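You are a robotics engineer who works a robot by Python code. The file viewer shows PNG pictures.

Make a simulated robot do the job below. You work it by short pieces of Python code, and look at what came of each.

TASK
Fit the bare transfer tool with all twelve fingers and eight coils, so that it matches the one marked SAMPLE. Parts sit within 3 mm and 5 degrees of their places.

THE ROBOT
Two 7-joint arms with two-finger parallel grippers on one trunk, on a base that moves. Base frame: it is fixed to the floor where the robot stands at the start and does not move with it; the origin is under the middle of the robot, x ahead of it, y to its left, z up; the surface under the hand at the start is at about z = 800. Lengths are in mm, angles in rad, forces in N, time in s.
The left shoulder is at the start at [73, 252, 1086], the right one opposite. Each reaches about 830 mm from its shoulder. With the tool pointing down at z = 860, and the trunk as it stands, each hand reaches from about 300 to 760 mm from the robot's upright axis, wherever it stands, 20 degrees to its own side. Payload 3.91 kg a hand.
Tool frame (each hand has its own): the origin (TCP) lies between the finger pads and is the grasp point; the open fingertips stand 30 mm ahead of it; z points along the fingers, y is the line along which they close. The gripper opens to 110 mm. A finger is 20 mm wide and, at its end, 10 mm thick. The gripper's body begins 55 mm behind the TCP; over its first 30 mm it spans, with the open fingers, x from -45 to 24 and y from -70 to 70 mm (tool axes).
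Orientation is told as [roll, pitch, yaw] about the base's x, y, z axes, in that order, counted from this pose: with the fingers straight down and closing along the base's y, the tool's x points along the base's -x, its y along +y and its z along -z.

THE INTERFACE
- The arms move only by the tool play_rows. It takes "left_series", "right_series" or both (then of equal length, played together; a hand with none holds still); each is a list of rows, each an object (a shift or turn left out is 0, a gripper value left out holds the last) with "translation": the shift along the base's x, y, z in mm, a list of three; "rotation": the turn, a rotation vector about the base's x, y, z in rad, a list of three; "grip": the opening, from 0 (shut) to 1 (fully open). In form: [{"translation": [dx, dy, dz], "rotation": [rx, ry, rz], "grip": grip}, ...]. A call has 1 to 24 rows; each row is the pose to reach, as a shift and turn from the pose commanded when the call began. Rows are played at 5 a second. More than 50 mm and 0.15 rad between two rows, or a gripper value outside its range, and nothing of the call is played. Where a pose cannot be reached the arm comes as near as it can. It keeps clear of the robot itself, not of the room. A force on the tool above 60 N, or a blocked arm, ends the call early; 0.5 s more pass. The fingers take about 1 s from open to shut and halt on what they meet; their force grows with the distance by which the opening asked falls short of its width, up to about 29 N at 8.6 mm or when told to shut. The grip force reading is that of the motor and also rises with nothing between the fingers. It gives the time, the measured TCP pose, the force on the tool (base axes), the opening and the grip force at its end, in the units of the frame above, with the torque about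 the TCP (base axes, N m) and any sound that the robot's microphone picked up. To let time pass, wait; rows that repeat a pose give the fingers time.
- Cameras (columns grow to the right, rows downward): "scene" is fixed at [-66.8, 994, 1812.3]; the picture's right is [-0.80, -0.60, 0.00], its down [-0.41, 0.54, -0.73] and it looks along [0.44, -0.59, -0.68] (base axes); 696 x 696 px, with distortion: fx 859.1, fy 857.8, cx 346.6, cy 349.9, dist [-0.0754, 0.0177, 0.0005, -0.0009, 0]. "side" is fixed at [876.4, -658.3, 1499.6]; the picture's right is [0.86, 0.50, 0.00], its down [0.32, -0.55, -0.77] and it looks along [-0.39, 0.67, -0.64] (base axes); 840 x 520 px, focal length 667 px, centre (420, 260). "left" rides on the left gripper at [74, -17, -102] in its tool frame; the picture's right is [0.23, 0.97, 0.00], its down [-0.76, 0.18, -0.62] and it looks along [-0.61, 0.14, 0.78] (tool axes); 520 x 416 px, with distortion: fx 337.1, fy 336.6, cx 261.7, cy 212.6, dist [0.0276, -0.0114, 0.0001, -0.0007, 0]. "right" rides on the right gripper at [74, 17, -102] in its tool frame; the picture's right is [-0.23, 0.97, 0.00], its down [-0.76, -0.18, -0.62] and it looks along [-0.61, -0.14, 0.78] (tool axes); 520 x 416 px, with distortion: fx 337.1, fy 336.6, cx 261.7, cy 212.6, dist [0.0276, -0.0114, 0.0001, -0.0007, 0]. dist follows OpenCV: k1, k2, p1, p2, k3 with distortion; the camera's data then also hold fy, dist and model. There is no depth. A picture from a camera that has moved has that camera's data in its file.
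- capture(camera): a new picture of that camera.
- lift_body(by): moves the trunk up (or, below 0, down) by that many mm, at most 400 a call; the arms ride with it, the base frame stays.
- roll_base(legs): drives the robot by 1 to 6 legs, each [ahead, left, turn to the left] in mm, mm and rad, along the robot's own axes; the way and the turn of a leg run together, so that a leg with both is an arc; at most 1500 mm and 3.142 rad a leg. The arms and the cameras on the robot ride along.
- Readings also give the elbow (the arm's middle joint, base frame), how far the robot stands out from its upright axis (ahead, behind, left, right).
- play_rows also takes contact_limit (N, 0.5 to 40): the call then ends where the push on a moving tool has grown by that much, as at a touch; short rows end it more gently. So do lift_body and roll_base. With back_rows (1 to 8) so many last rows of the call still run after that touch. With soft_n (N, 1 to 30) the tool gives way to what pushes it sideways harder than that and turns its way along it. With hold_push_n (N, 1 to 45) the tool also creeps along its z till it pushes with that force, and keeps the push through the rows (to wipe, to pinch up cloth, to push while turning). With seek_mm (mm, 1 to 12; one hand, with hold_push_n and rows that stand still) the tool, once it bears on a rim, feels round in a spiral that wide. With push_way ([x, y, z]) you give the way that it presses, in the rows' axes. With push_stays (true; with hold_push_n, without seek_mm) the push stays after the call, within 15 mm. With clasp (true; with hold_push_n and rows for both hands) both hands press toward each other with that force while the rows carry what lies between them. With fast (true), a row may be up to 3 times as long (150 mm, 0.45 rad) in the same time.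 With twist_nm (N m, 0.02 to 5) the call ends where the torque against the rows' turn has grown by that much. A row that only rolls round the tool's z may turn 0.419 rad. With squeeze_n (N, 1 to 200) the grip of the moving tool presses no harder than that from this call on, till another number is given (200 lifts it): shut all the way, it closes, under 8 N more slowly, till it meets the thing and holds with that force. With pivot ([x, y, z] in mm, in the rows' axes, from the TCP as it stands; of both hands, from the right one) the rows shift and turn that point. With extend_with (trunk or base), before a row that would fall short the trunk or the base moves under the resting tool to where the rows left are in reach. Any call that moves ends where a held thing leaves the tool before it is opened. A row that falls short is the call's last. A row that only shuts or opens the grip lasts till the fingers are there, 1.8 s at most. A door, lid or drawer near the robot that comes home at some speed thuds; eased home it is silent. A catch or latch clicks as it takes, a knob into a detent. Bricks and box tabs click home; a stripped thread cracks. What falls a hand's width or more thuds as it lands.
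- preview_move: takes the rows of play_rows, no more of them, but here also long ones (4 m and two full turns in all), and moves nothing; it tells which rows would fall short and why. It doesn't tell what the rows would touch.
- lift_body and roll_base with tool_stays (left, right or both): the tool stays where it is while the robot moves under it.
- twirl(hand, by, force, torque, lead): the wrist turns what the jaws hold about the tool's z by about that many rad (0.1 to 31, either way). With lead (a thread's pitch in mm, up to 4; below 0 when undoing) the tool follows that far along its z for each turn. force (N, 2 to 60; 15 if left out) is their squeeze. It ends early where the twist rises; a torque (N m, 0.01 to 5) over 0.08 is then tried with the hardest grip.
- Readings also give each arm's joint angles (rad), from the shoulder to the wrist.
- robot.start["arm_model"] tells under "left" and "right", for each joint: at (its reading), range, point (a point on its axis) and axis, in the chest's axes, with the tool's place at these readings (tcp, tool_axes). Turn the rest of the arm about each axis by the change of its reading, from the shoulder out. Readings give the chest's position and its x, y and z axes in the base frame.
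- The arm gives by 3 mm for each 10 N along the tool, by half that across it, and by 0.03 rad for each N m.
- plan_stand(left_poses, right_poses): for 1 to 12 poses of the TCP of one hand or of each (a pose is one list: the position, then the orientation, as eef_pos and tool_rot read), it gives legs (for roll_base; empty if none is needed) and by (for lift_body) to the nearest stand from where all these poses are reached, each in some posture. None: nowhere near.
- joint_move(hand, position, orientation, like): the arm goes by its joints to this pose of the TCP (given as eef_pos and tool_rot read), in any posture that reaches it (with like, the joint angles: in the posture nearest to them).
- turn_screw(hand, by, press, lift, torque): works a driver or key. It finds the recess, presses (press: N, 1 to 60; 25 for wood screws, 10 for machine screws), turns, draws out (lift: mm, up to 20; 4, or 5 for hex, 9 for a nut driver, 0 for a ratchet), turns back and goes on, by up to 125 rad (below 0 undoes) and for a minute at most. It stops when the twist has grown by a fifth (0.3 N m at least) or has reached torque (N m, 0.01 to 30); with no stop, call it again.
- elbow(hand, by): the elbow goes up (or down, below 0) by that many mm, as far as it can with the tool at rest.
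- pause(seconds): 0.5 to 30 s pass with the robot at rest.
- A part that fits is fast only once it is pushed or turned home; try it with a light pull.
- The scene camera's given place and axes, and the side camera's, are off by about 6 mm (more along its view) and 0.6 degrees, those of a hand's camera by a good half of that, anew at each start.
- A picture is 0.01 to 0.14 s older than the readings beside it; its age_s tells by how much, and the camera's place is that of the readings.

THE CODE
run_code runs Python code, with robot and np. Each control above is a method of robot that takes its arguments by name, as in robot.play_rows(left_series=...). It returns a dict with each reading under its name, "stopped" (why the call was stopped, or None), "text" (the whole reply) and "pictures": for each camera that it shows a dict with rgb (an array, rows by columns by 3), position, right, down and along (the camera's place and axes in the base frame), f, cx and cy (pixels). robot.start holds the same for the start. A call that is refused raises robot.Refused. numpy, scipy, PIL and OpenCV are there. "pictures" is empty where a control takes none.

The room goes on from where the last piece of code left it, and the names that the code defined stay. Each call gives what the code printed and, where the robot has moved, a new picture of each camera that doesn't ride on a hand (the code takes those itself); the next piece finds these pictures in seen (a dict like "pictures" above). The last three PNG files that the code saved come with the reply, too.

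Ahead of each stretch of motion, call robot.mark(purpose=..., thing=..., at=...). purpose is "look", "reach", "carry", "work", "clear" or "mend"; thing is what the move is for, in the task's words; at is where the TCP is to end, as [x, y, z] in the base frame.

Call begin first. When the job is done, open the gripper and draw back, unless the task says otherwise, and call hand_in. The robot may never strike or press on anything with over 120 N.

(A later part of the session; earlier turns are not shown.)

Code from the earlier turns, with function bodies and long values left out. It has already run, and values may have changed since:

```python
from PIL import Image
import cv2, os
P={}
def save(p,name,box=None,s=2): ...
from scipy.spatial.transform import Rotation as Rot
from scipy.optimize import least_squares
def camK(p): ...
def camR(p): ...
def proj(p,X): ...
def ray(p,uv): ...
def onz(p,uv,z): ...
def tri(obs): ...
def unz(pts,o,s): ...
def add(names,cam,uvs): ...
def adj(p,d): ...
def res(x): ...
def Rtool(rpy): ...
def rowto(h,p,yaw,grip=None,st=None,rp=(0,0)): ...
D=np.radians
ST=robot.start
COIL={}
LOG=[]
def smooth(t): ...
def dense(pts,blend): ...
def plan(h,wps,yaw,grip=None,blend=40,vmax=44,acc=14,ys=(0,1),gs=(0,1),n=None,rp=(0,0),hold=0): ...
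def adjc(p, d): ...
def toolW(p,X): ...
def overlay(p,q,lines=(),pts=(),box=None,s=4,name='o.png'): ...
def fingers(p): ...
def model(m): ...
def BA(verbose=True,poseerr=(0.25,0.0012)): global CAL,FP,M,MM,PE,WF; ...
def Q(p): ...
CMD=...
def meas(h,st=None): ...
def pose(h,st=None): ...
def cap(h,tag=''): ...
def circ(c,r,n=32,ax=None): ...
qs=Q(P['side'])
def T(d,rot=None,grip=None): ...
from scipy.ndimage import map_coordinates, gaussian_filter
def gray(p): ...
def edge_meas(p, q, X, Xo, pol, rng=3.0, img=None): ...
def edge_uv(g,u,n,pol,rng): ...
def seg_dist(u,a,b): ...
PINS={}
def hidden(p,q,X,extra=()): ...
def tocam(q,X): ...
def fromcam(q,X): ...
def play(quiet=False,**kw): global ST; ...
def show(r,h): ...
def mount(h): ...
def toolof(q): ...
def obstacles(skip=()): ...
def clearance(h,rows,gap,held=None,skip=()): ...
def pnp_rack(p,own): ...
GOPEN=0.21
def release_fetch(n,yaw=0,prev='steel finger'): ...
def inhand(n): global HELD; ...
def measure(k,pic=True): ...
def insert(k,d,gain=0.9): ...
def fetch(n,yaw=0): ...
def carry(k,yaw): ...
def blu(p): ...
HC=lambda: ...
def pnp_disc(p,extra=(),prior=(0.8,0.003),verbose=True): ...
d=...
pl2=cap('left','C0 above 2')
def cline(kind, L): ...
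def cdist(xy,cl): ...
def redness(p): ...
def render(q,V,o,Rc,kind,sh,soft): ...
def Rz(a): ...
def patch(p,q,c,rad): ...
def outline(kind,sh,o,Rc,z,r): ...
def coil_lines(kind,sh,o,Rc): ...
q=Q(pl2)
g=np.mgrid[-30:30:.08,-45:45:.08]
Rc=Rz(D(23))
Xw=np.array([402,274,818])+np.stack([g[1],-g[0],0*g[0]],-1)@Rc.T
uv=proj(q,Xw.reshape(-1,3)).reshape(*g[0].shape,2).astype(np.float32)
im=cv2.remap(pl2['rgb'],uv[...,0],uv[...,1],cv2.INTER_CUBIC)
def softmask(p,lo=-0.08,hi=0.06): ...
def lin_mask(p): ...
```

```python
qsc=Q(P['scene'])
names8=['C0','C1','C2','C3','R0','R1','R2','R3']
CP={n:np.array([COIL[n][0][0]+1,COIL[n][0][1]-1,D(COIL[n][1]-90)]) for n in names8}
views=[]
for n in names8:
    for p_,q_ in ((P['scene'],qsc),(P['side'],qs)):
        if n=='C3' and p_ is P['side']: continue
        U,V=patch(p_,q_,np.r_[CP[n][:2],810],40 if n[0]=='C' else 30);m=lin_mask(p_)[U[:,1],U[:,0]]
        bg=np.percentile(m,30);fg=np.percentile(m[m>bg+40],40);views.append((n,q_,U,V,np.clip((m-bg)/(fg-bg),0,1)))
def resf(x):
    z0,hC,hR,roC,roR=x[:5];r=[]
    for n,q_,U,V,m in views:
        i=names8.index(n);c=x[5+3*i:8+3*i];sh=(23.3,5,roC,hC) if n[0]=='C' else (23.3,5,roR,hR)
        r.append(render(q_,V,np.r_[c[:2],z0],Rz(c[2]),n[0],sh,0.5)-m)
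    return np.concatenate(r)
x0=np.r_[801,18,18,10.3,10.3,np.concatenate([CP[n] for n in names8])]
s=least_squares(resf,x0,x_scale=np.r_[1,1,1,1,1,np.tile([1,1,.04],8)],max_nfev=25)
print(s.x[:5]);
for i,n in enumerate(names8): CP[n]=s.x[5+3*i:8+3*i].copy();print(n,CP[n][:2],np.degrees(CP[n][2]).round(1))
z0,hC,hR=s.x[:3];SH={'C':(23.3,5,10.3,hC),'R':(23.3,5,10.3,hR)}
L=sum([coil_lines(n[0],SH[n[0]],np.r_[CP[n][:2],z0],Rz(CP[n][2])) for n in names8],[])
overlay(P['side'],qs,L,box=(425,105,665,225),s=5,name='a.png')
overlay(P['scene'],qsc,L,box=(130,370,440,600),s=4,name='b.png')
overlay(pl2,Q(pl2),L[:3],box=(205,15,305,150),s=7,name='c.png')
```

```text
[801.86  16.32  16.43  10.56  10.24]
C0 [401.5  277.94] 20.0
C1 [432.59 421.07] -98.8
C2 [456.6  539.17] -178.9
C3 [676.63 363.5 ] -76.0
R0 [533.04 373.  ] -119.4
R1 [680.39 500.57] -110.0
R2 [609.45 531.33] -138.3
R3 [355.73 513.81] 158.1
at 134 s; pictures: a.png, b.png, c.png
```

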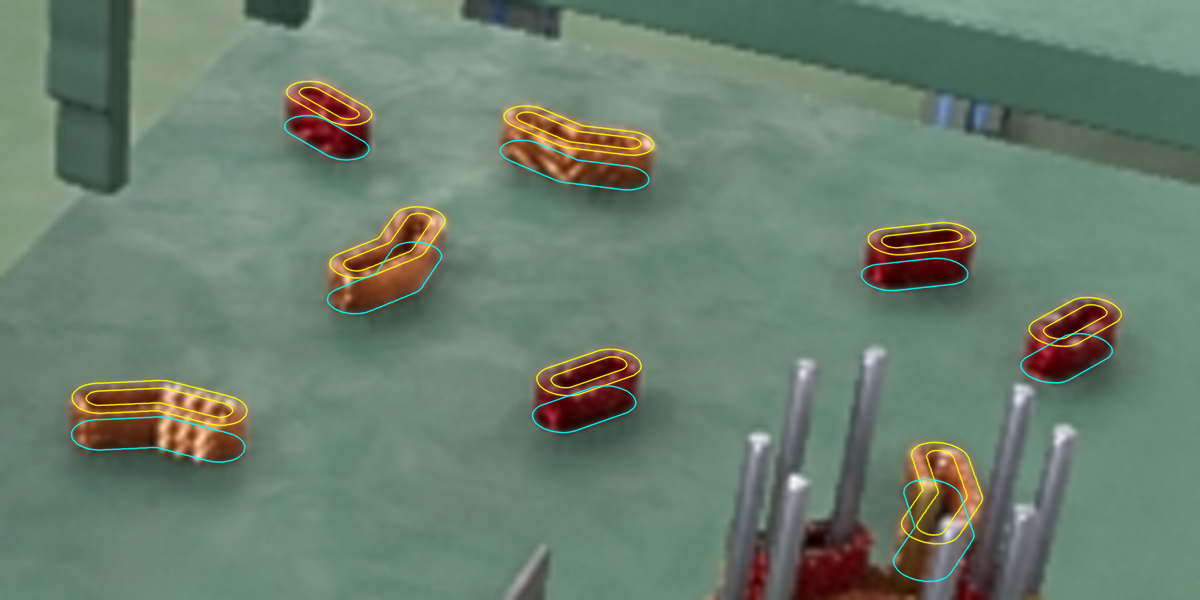

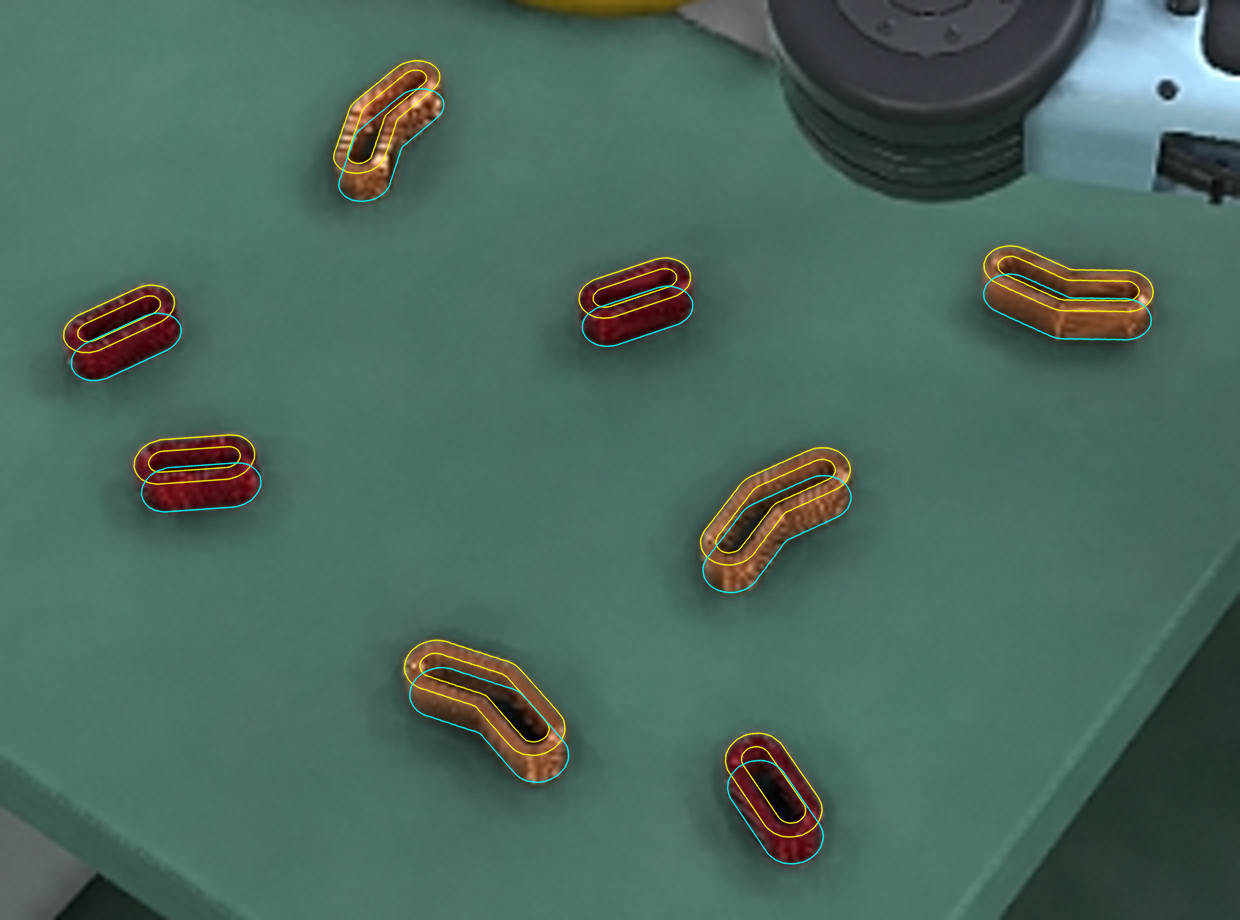

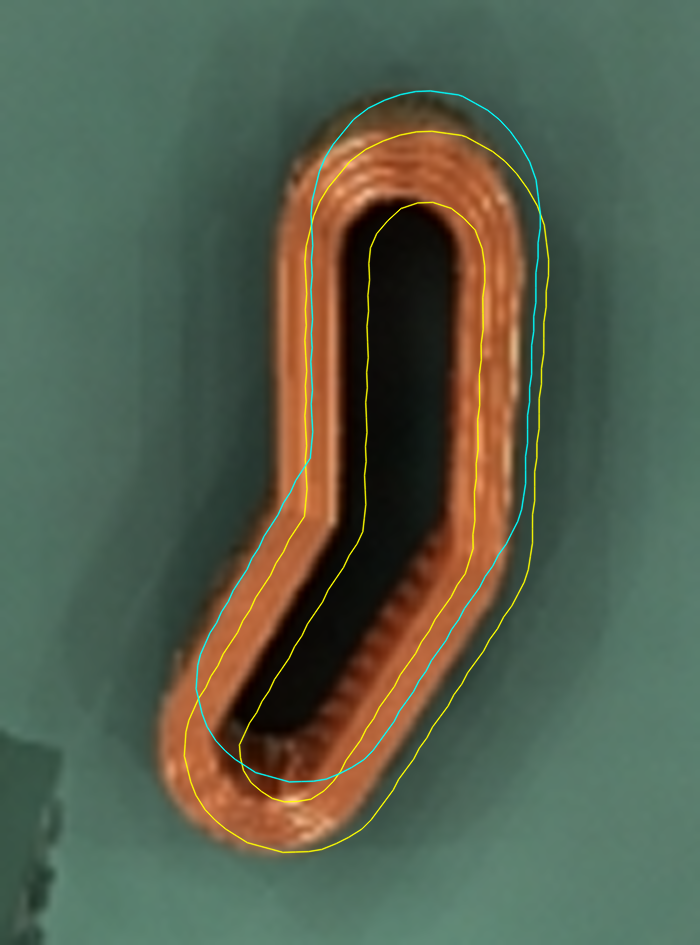

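```python
Z0=801.9;SH={'C':(23.3,5,10.3,16),'R':(23.3,5,10.3,16)}
def fit_table(p,n):
    q=Q(p);U,V=patch(p,q,np.r_[CP[n][:2],812],42 if n[0]=='C' else 32);m=lin_mask(p)[U[:,1],U[:,0]]
    fg=np.percentile(m[m>30],50);m=np.clip((m+8)/(fg*0.6+8),0,1)
    f=lambda x:render(q,V,np.r_[x[:2],Z0],Rz(x[2]),n[0],SH[n[0]],0.3)-m
    x=least_squares(lambda x:render(q,V,np.r_[x[:2],Z0],Rz(x[2]),n[0],SH[n[0]],1.0)-m,CP[n],x_scale=[1,1,.04]).x
    x=least_squares(f,x,x_scale=[1,1,.04]).x;return x
x=fit_table(pl2,'C0');print(x[:2],np.degrees(x[2]),CP['C0'])
g=np.r_[x[:2],0]+Rz(x[2])@[0,-1.5,0];g[2]=840
ll=plan('left',[g],x[2],acc=9)
c=CMD['right'][0]
rr=plan('right',[(c[0],c[1],1015),(440,-270,1015)],D(-10),blend=[(22,60)],acc=13,ys=(0.25,1))
print(len(ll),len(rr),clearance('right',rr,23))
n=len(rr);ll=plan('left',[g],x[2],acc=9,n=n)
print(robot.preview_move(left_series=ll,right_series=rr)['text'])
robot.mark(purpose='clear',thing='steel finger',at=[440,-270,1015])
play(right_series=[T((0,0,0),grip=GOPEN)],quiet=True)
robot.mark(purpose='reach',thing='copper coil',at=[float(v) for v in g])
play(left_series=ll,right_series=rr)
p0=cap('left','C0 around');save(p0,'a.png',(170,70,370,270),5)
play(left_series=[T((0,0,0),grip=0)])
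p=cap('left','C0 gripped');save(p,'b.png',(170,70,370,270),5)
ps=cap('side');overlay(ps,qs,[circ(M[f'H{k}']+[0,0,PINS[k]-1],4) for k in range(12)],box=(360,180,460,295),s=9,name='c.png')
```

```text
[403.47 276.53] 19.88476322174736 [401.5  277.94   0.35]
7 12 (6.6, 7, 'row', 1, 'box', 0)
every row is in reach
t 137.8 left [403.7 276.7 840.5] cmd [403.98 275.12 840.  ] [0.003, 0.002, 0.35] F [0.9, 0.4, 0.5] gap 45.7 gf 0.0 
t 137.8 right [ 439.7 -270.7 1014.6] cmd [ 440. -270. 1015.] [0.003, 0.003, -0.175] F [0.2, 0.3, -0.1] gap 23.0 gf 0.0 
t 138.6 left [403.8 276.7 840.6] cmd [403.98 275.12 840.  ] [0.004, 0.003, 0.347] F [-0.1, -0.7, 0.1] gap 0.0 gf 18.7
at 139 s; pictures: scene, side, a.png, b.png, c.png
```

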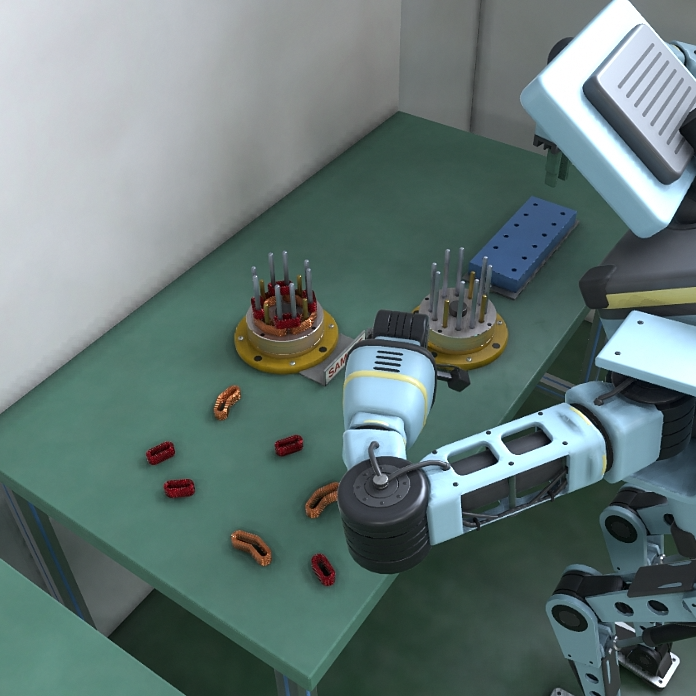

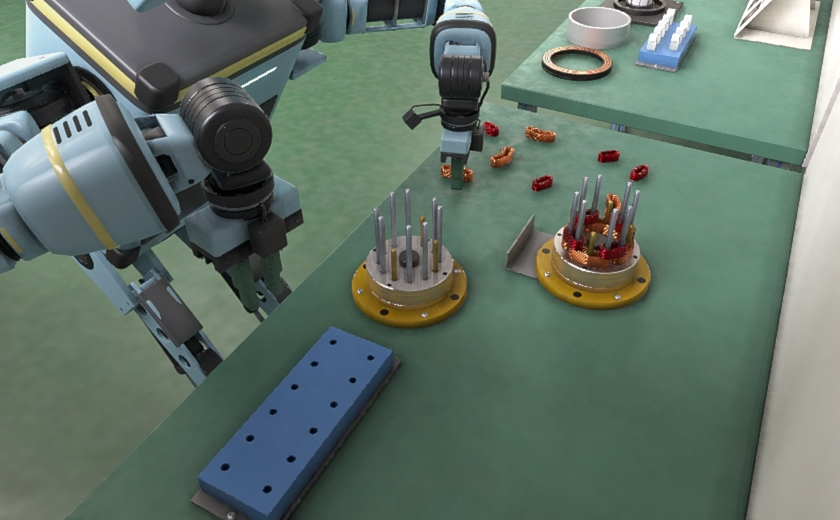

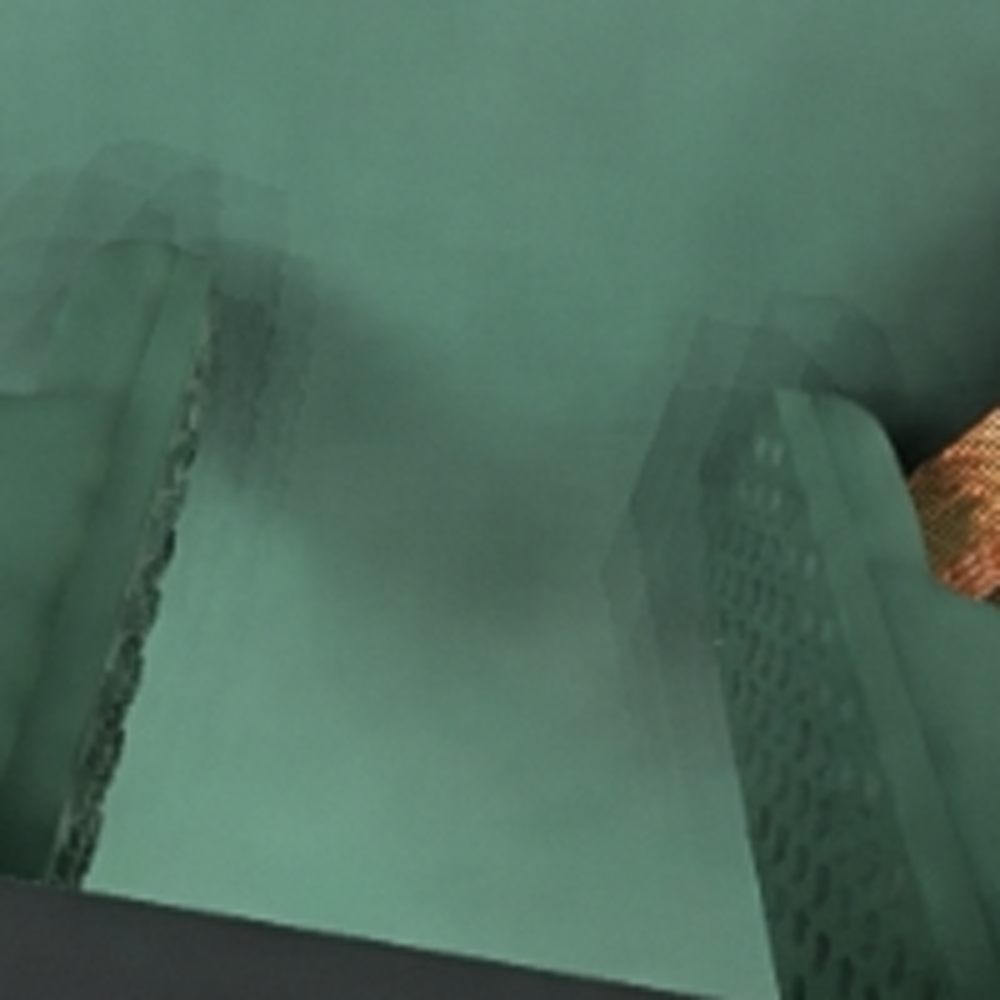

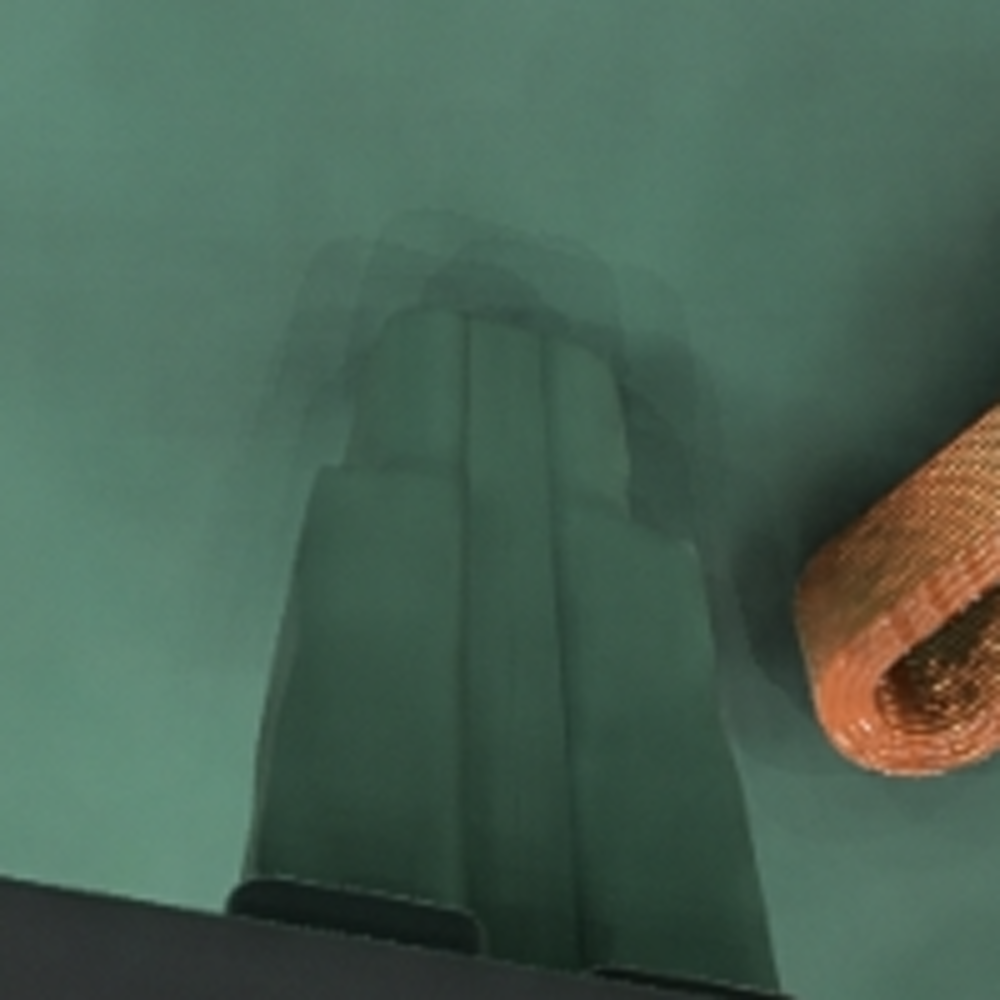

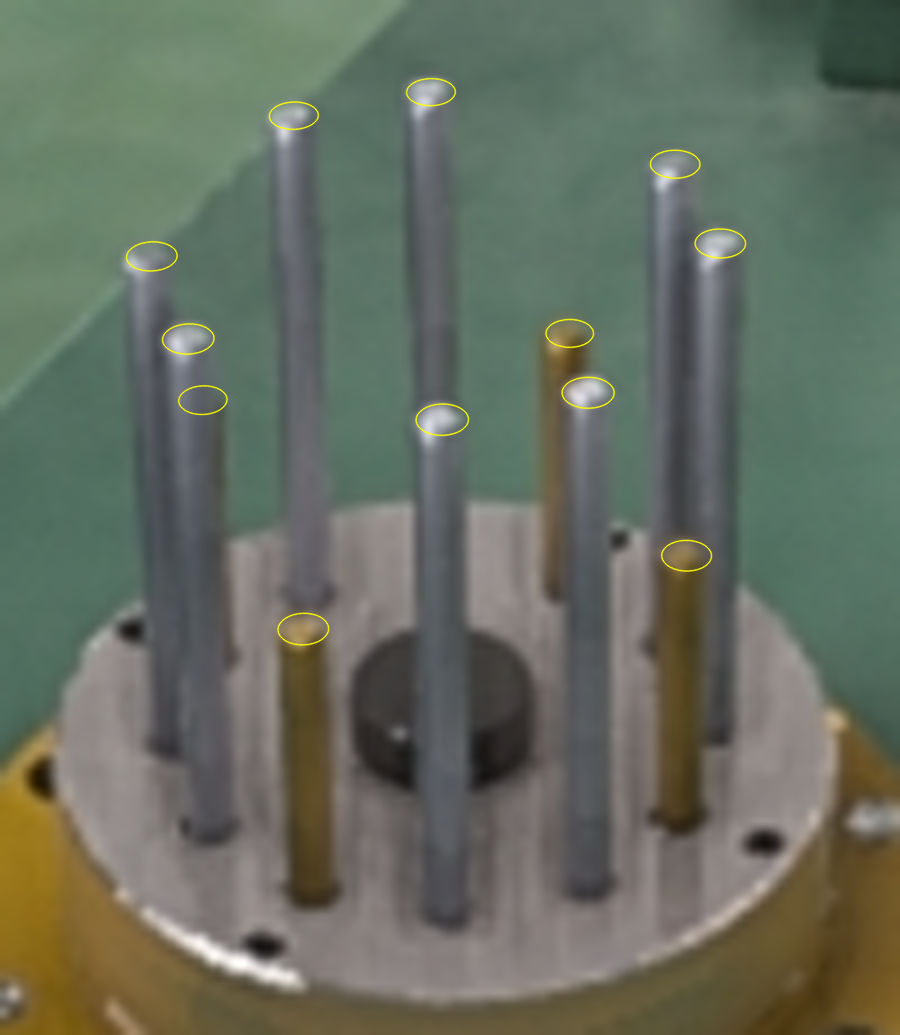

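```python
print(ST['text'])
print(np.array([r['translation']+r['rotation'] for r in ll]).round(3))
save(p,'a.png');save(p0,'c.png');save(ps,'b.png',(425,120,525,210),10)
```

```text
time_s: 138.6
left_eef_pos: [403.8, 276.7, 840.6]
left_tool_rot: [0.004, 0.003, 0.347]
left_ft_force: [-0.1, -0.7, 0.1]
left_mean force: [0.49, -0.07, 0.31]
left_wrist_torque: [0.0, 0.0, 0.0]
left_finger_gap: 0.0
left_gripper_force: 18.7
left_joint angles: [1.95, 1.121, -1.553, 2.238, 1.435, -1.515, 1.466]
left_elbow: [246.1, 537.1, 1052.4]
right_eef_pos: [439.8, -270.5, 1014.5]
right_tool_rot: [0.003, 0.002, -0.176]
right_ft_force: [-0.1, -0.3, 0.6]
right_mean force: [-0.27, 0.03, -0.13]
right_wrist_torque: [0.04, 0.0, 0.01]
right_finger_gap: 23.0
right_gripper_force: 0.1
right_joint angles: [2.405, 1.012, -1.525, 2.039, -1.297, 1.756, -1.909]
right_elbow: [269.8, -516.0, 1136.8]
left joints allow a turn about the tool's z of: [4.363, -1.396]
trunk travel left (down, up): [-341.0, 173.0]
robot x, y, heading: [0.1, -0.9, -0.002]
stands out: [491.0, 308.0, 603.0, 585.0]
chest position: [56.9, 0.7, 1090.6]
chest axes: [[0.8559, 0.0, -0.5171], [0.0, 1.0, 0.0], [0.5171, 0.0, 0.8559]]
[[  0.07  -0.05  -1.89   0.     0.    -0.  ]
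 [  0.23  -0.17  -6.     0.     0.    -0.01]
 [  0.47  -0.34 -12.38   0.     0.    -0.01]
 [  0.79  -0.58 -21.     0.     0.    -0.02]
 [  1.2   -0.88 -31.88   0.     0.    -0.02]
 [  1.69  -1.24 -45.     0.     0.    -0.03]
 [  2.18  -1.6  -58.12   0.     0.    -0.03]
 [  2.59  -1.91 -69.     0.     0.    -0.04]
 [  2.92  -2.14 -77.62   0.     0.    -0.04]
 [  3.16  -2.32 -84.     0.     0.    -0.05]
 [  3.31  -2.43 -88.11   0.     0.    -0.05]
 [  3.38  -2.48 -90.     0.     0.    -0.05]]
at 139 s; pictures: a.png, c.png, b.png
```

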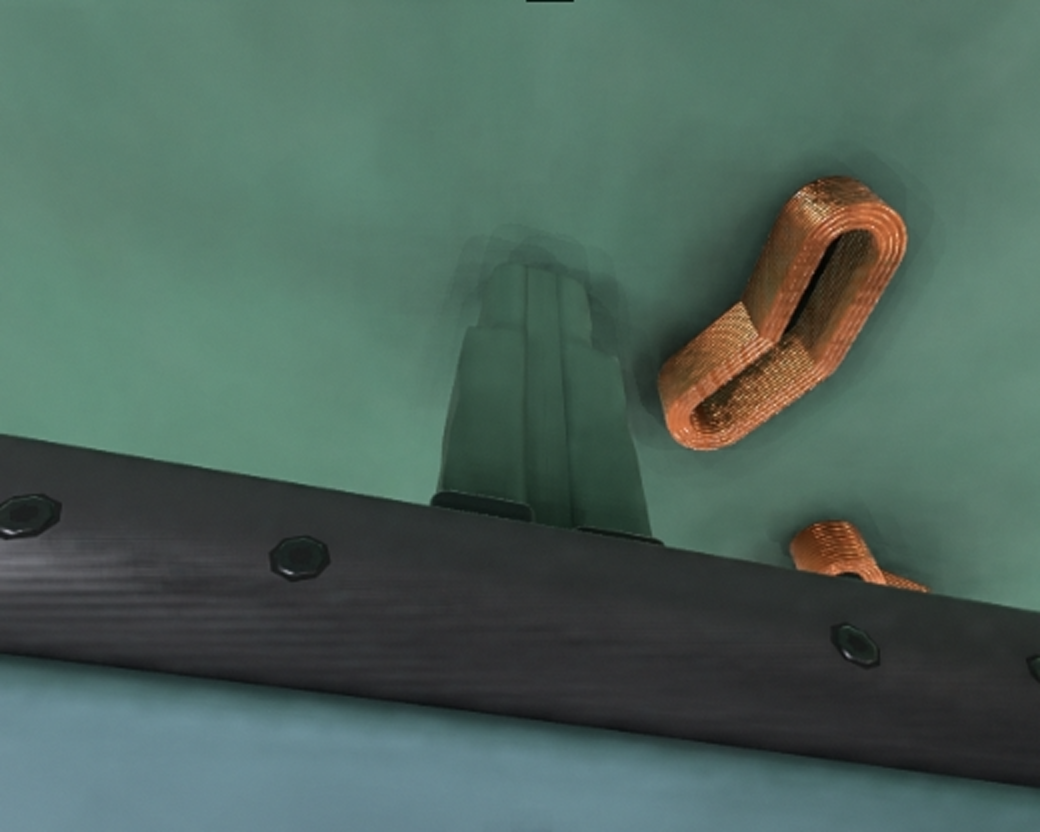

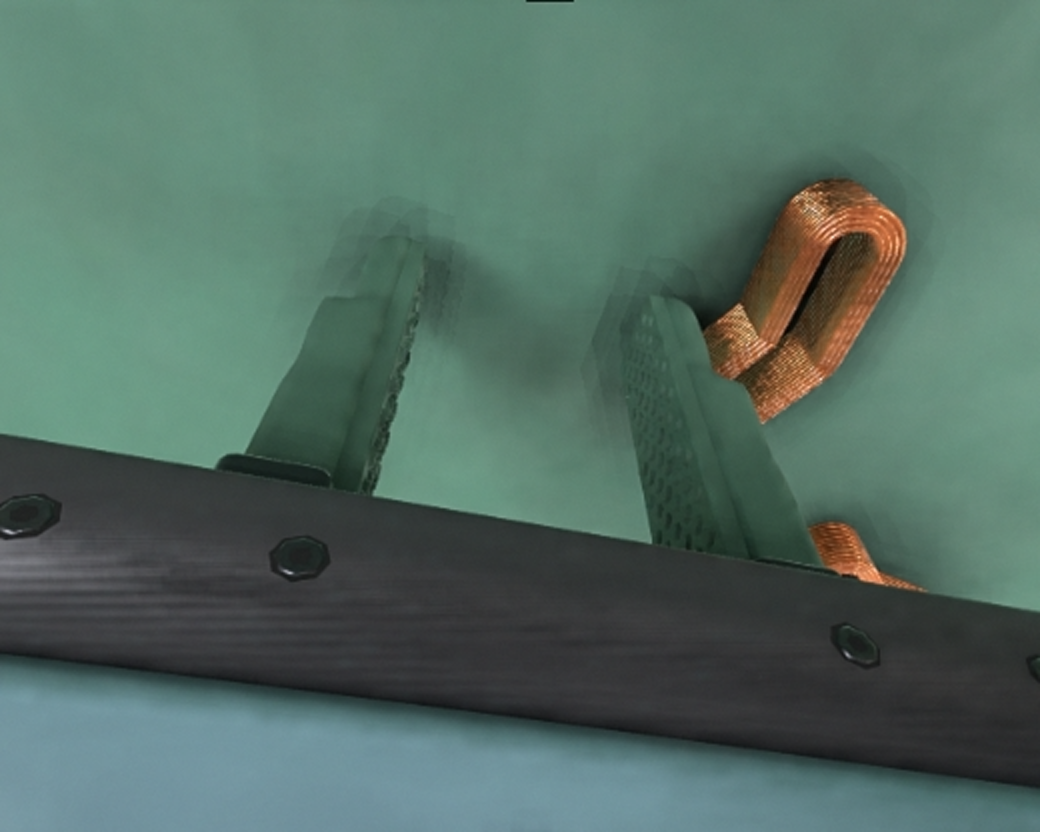

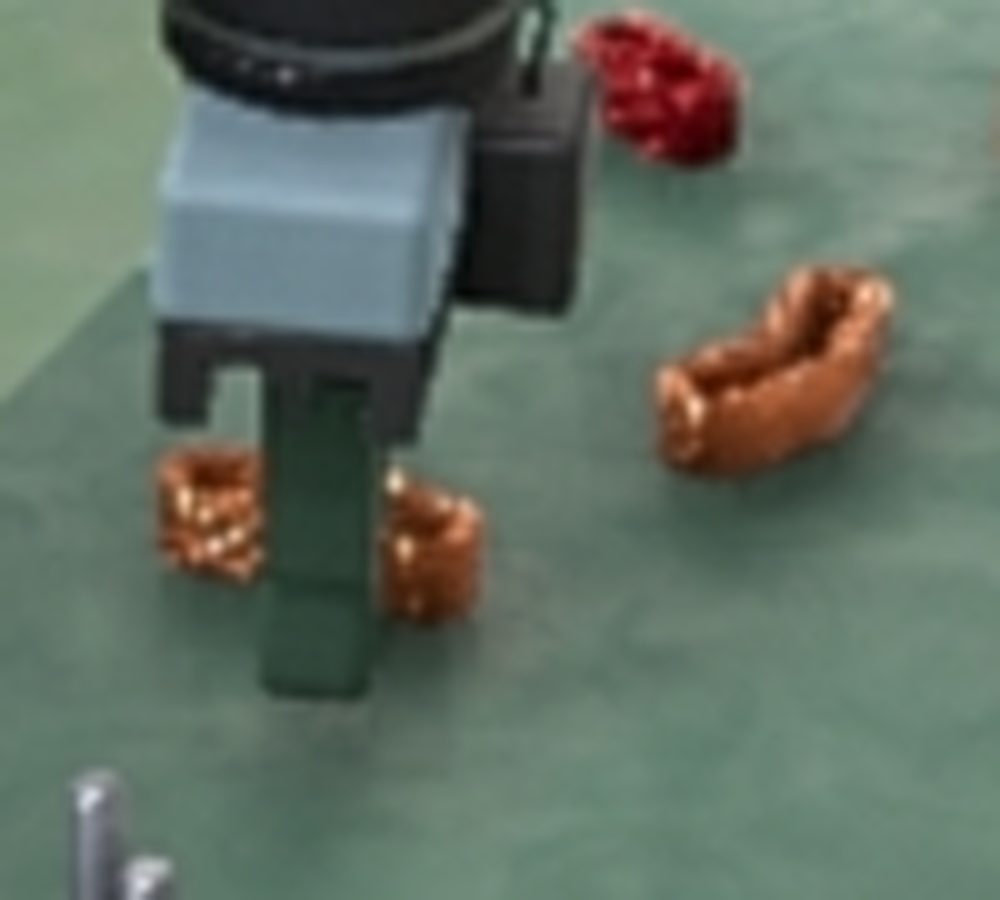

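```python
w=onz(Q(p),unz([(860,245),(790,355),(705,418)],(0,0),2),818);print(w)
CP['C0']=np.array([w[1,0],w[1,1],np.arctan2(w[2,1]-w[0,1],w[2,0]-w[0,0])])
x=fit_table(p,'C0');print(x[:2],np.degrees(x[2]));CP['C0']=x
overlay(p,Q(p),coil_lines('C',SH['C'],np.r_[x[:2],Z0],Rz(x[2])),box=(310,70,470,240),s=6,name='a.png')
g=np.r_[x[:2],0]+Rz(x[2])@[0,-1.5,0];g[2]=840;c=CMD['left'][0]
ll=plan('left',[(c[0],c[1],875),(g[0],g[1],875),g],x[2],grip=0.42,gs=(0.08,1),blend=[(18,25),(25,17)],acc=9,ys=(0.15,0.8))
print(np.array([r['translation']+[r.get('grip',-1)] for r in ll]))
robot.mark(purpose='mend',thing='copper coil',at=[float(v) for v in g])
play(left_series=ll)
p0=cap('left','C0 around');save(p0,'b.png',(170,50,370,270),5)
```

```text
[[352.77 318.69 818.  ]
 [377.95 326.49 818.  ]
 [401.16 323.06 818.  ]]
[376.94 327.76] 6.415936604814114
[[  0.     0.     4.94  -1.  ]
 [ -0.     0.    17.06   0.42]
 [ -2.18   4.15  29.19   0.42]
 [ -8.78  16.72  34.69   0.42]
 [-18.42  35.06  34.62   0.42]
 [-24.93  47.45  29.04   0.42]
 [-26.87  51.15  17.06   0.42]
 [-26.87  51.15   4.94   0.42]
 [-26.87  51.15   0.     0.42]]
t 140.7 left [375.4 327.5 840.3] cmd [377.11 326.27 840.  ] [-0.003, -0.002, 0.111] F [0.3, 0.9, 0.5] gap 45.9 gf 0.0
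at 141 s; pictures: scene, side, a.png, b.png
```

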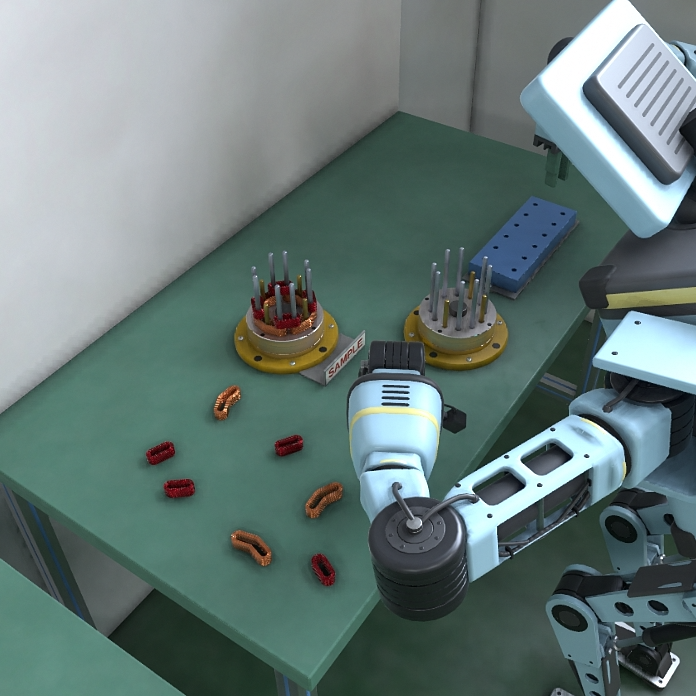

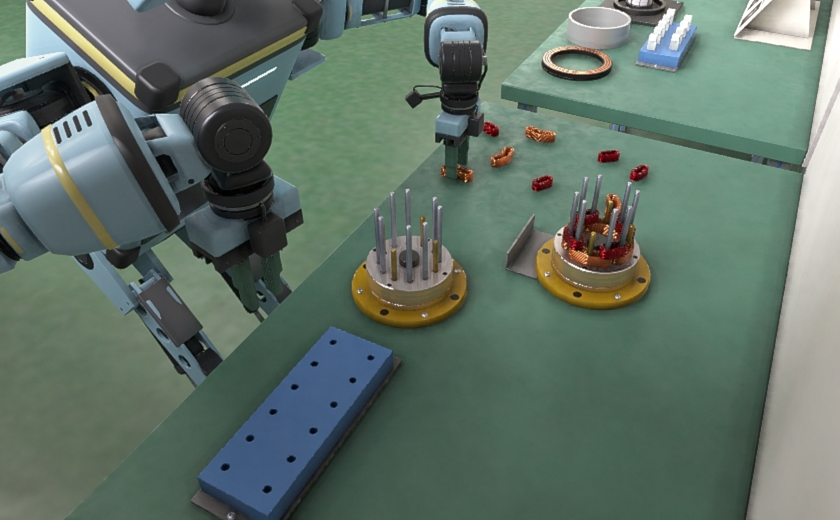

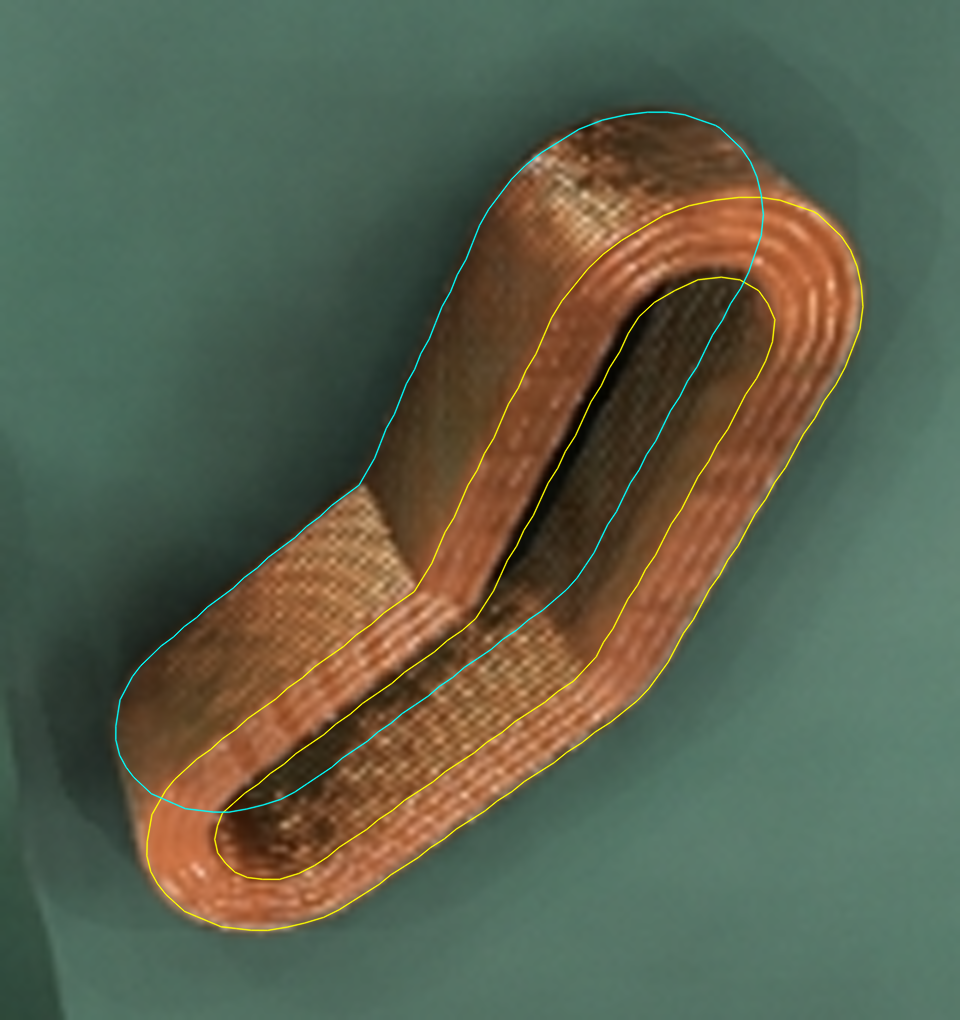

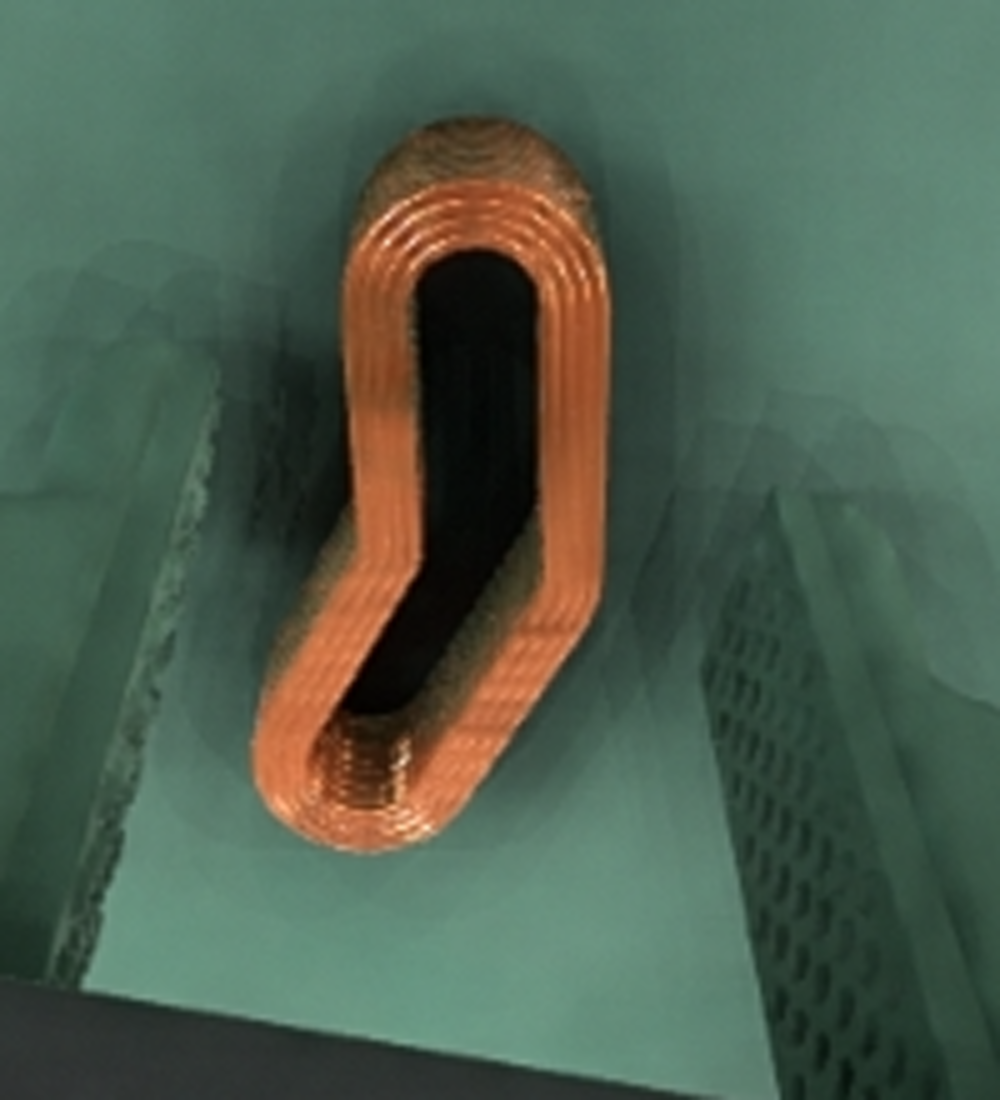

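```python
robot.mark(purpose='reach',thing='copper coil',at=[float(v) for v in g])
play(left_series=[T((0,0,0),grip=0)])
p=cap('left','C0 gripped');save(p,'b.png',(170,50,370,270),5)
ps=cap('side');save(ps,'c.png',(425,135,495,200),14)
```

```text
t 141.5 left [375.6 327.4 840.5] cmd [377.11 326.27 840.  ] [-0.003, -0.004, 0.111] F [0.3, 0.6, 0.9] gap 22.8 gf 29.1
at 142 s; pictures: scene, side, b.png, c.png
```

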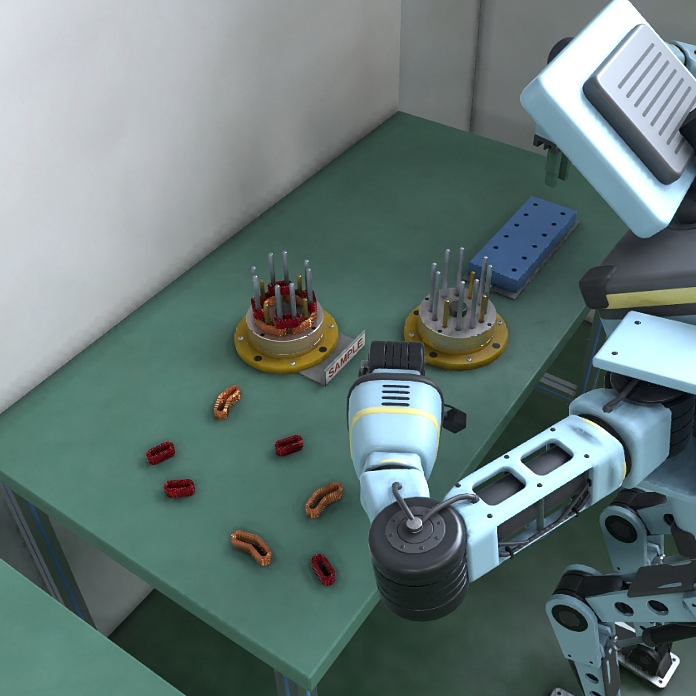

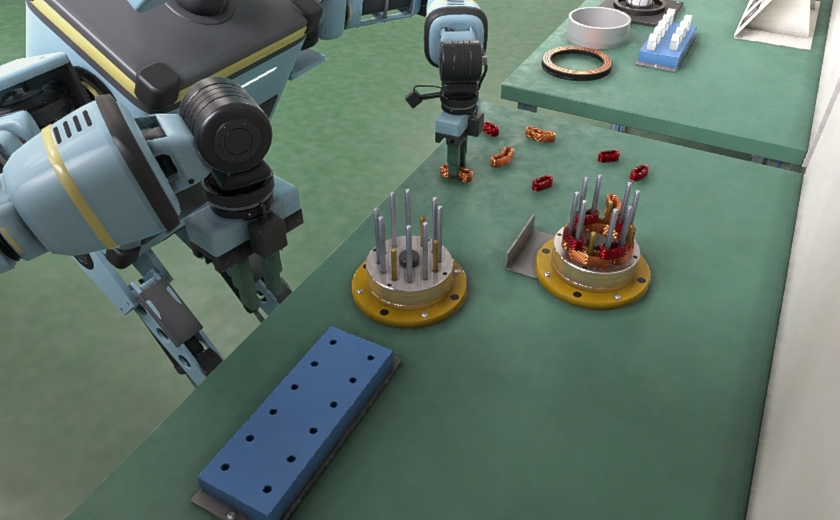

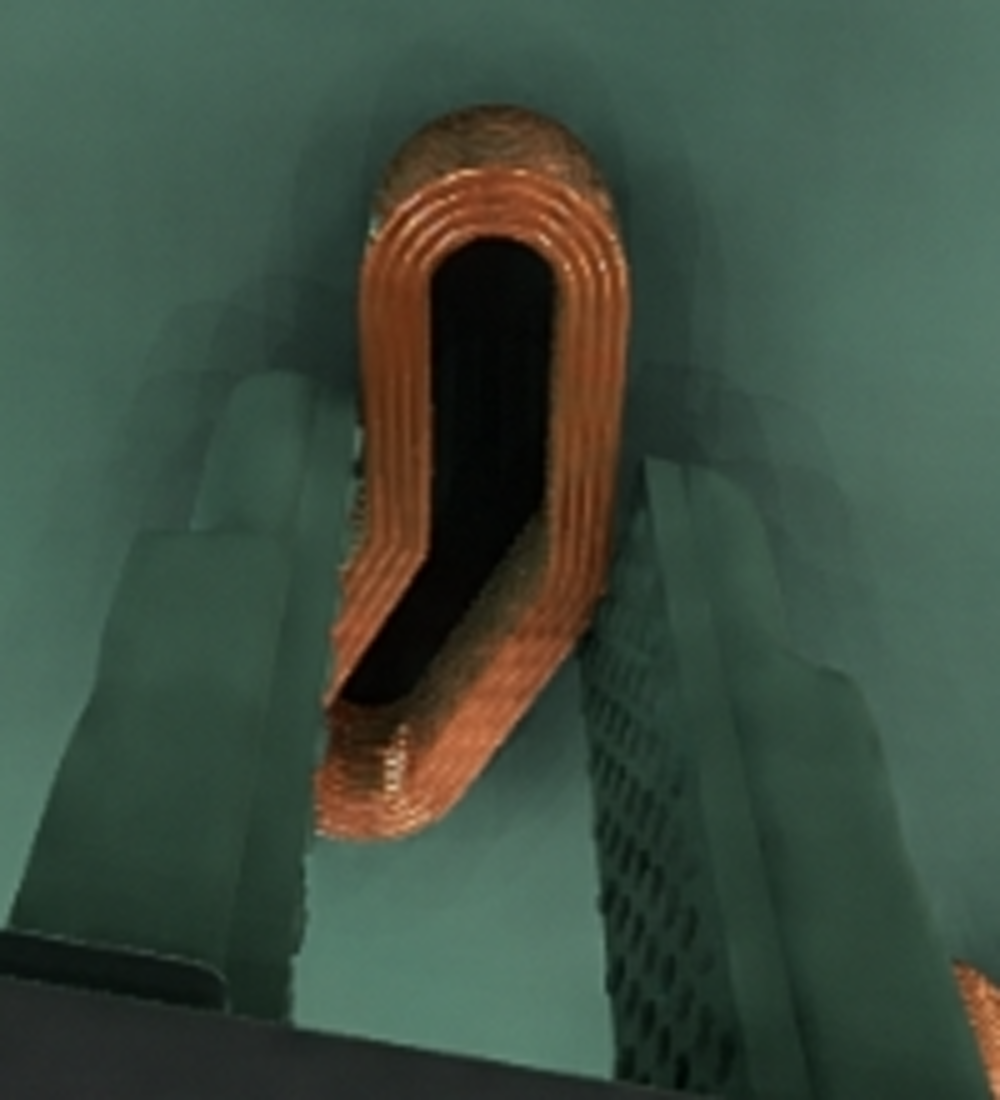

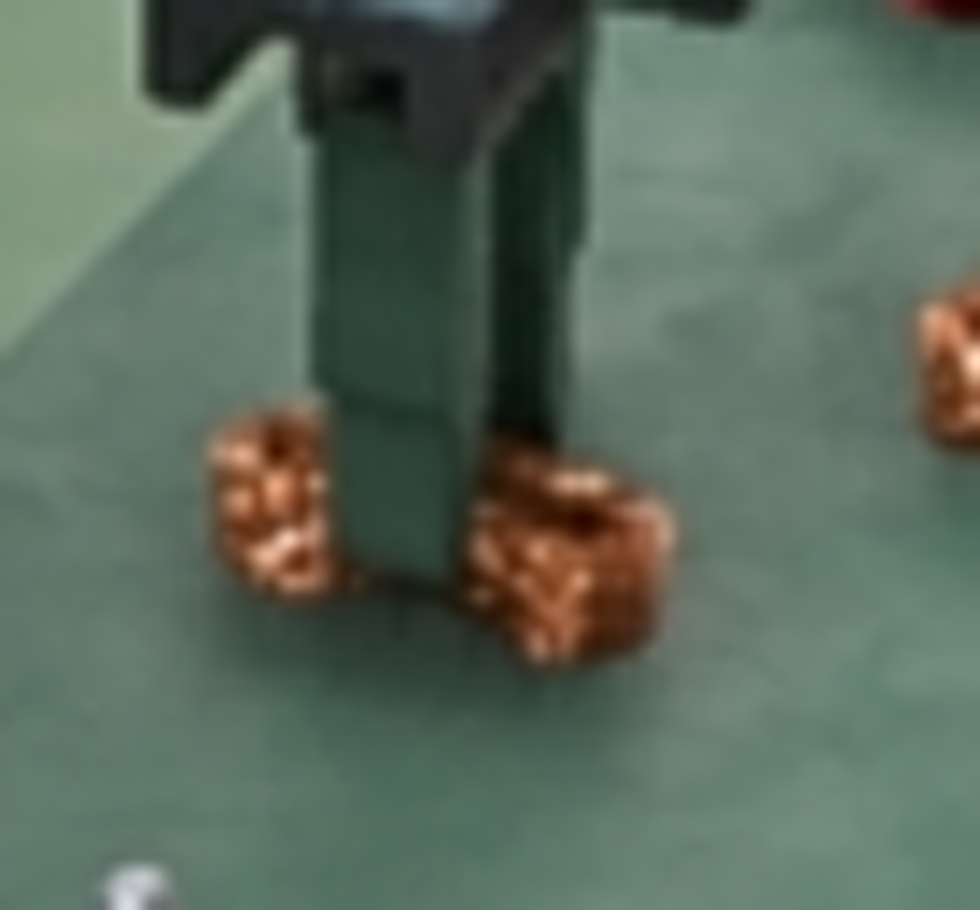

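```python
def contour(kind,L,r,step=1.6):
    # returns centre-line points and outward normals for an offset contour
    cl=cline(kind,L);Cs=[];Ns=[]
    for a,b in zip(cl[:-1],cl[1:]):
        t=(b-a)/np.linalg.norm(b-a);n=np.array([-t[1],t[0]])
        for s in np.arange(0.8,L,step):
            for sg_ in(1,-1):
                c=a+t*s
                if cdist((c+sg_*n*r)[None],cl)[0]>r-1e-6 and (kind=='R' or np.linalg.norm(c)>(3.5 if sg_<0 else 0.5)): Cs.append(c);Ns.append(sg_*n)
    for e,o in((cl[0],cl[1]),(cl[-1],cl[-2])):
        t=(e-o)/np.linalg.norm(e-o);a0=np.arctan2(t[1],t[0])
        for a in np.linspace(-np.pi/2,np.pi/2,max(7,int(np.pi*r/step*1.3))): Cs.append(e);Ns.append([np.cos(a0+a),np.sin(a0+a)])
    return np.c_[np.array(Cs),np.zeros(len(Cs))],np.c_[np.array(Ns),np.zeros(len(Ns))]
def finger_mask(p,q,grow=5):
    tp,Rr=toolof(q);m=np.zeros(p['rgb'].shape[:2],np.uint8);g=p['gap']/2+0.3
    for s in(-1,1):
        for zz,th in(((8,30),11),((-55,8),20)):
            X=np.array([[x,s*(g+y),z] for x in(-10.3,10.3) for y in(0,th) for z in zz])
            cv2.fillConvexPoly(m,cv2.convexHull(np.round(proj(q,tp+X@Rr.T)).astype(np.int32)),1)
    return cv2.dilate(m,np.ones((grow,grow)))
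def coil_edges(p,q,kind,sh,o,Rc,rng,img,fm):
    out=[]
    for which,r,z in((0,sh[2],sh[3]),(1,sh[2],0),(2,sh[1],sh[3])):
        C,N=contour(kind,sh[0],r);X=o+(C+N*r+[0,0,z])@Rc.T;sgn=-1 if which==2 else 1
        u0=proj(q,X);Tn=np.c_[-N[:,1],N[:,0],0*N[:,0]];tv=proj(q,X+0.1*Tn@Rc.T)-u0;n=np.c_[-tv[:,1],tv[:,0]];n/=np.linalg.norm(n,axis=1,keepdims=True)
        n*=np.sign((n*(proj(q,X+sgn*0.1*N@Rc.T)-u0)).sum(1))[:,None]
        if which==2:
            v=(X-q['position'])@Rc;vis=(v*(-N)).sum(1)/np.linalg.norm(v,axis=1)>-0.02
        else:
            vis=render(q,ray(q,u0+n*0.6),o,Rc,kind,sh,0.01)<0.5
        u,n,st,ok=edge_uv(img,u0,n,0,rng);ui=np.clip(np.round(u0).astype(int),0,[519,415]);ok&=vis&(fm[ui[:,1],ui[:,0]]==0)&(st>8)
        out.append((which,C[ok],N[ok],u[ok],n[ok],st[ok]))
    return out
def fit_coil(p,q,kind,o,Rc,prior=(3,3,0.7,0.01,0.01,0.1),shape=False,rngs=(6,3,2,1.5),verbose=True):
    img=np.stack([gaussian_filter(p['rgb'][...,k].astype(float),0.6) for k in range(3)],-1);fm=finger_mask(p,q);sh0=np.array(SH[kind]);x=np.zeros(10)
    ps_=np.array([0.5,1,1,1] if shape else [1e-3]*4)
    def un(x): return o+Rc@x[:3],Rc@Rot.from_rotvec(x[3:6]).as_matrix(),sh0+x[6:]
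    for rng in rngs:
        o1,R1,sh=un(x);E=coil_edges(p,q,kind,sh,o1,R1,rng,img,fm);L1=sh[0]
        def res(x,raw=False):
            o1,R1,sh=un(x);r=[]
            for which,C,N,u,n,st in E:
                X=o1+(C*sh[0]/L1+N*(sh[1] if which==2 else sh[2])+[0,0,0 if which==1 else sh[3]])@R1.T
                if len(X): r.append(((proj(q,X)-u)*n).sum(1)*(1 if raw else np.clip(st/30,0.4,1)/0.6))
            return np.concatenate(r) if raw else np.r_[np.concatenate(r),x[:6]/np.array(prior),x[6:]/ps_]
        x=least_squares(res,x,x_scale=np.r_[1,1,1,.02,.02,.02,ps_],loss='soft_l1').x
    if verbose: print('coil fit',[len(e[1]) for e in E],'med',np.median(np.abs(res(x,True))).round(2),x[:3],np.degrees(x[3:6]),(sh0+x[6:]) if shape else '')
    o1,R1,sh=un(x);return o1,R1
pc_old=[q for q in LOG if q['tag']=='C0 gripped'][0]
SH['C']=(23.3,5.2,10.4,16)
for pp in (pc_old,p0,p):
    o,Rc=fit_coil(pp,Q(pp),'C',np.r_[CP['C0'][:2],Z0],Rz(CP['C0'][2]),prior=(3,3,1,0.004,0.004,0.1),shape=True)
o,Rc=fit_coil(p,Q(p),'C',np.r_[CP['C0'][:2],Z0],Rz(CP['C0'][2]),prior=(3,3,1.5,0.02,0.02,0.1))
overlay(p,Q(p),coil_lines('C',SH['C'],o,Rc),box=(200,60,320,230),s=6,name='a.png')
```

```text
coil fit [53, 47, 38] med 0.24 [0.02 0.14 0.07] [-0.05 -0.    0.23] [23.48  5.45 10.35 15.4 ]
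coil fit [71, 37, 26] med 0.13 [-0.63  0.19 -0.01] [-0.06 -0.07  0.28] [23.43  5.29 10.46 15.18]
coil fit [43, 22, 18] med 0.17 [-1.69  0.5  -0.2 ] [-0.08 -0.05 -1.37] [23.19  5.31 10.42 15.29]
coil fit [43, 22, 32] med 0.24 [-1.21  0.52 -1.51] [-0.27 -0.71 -1.58]
at 142 s; pictures: a.png
```

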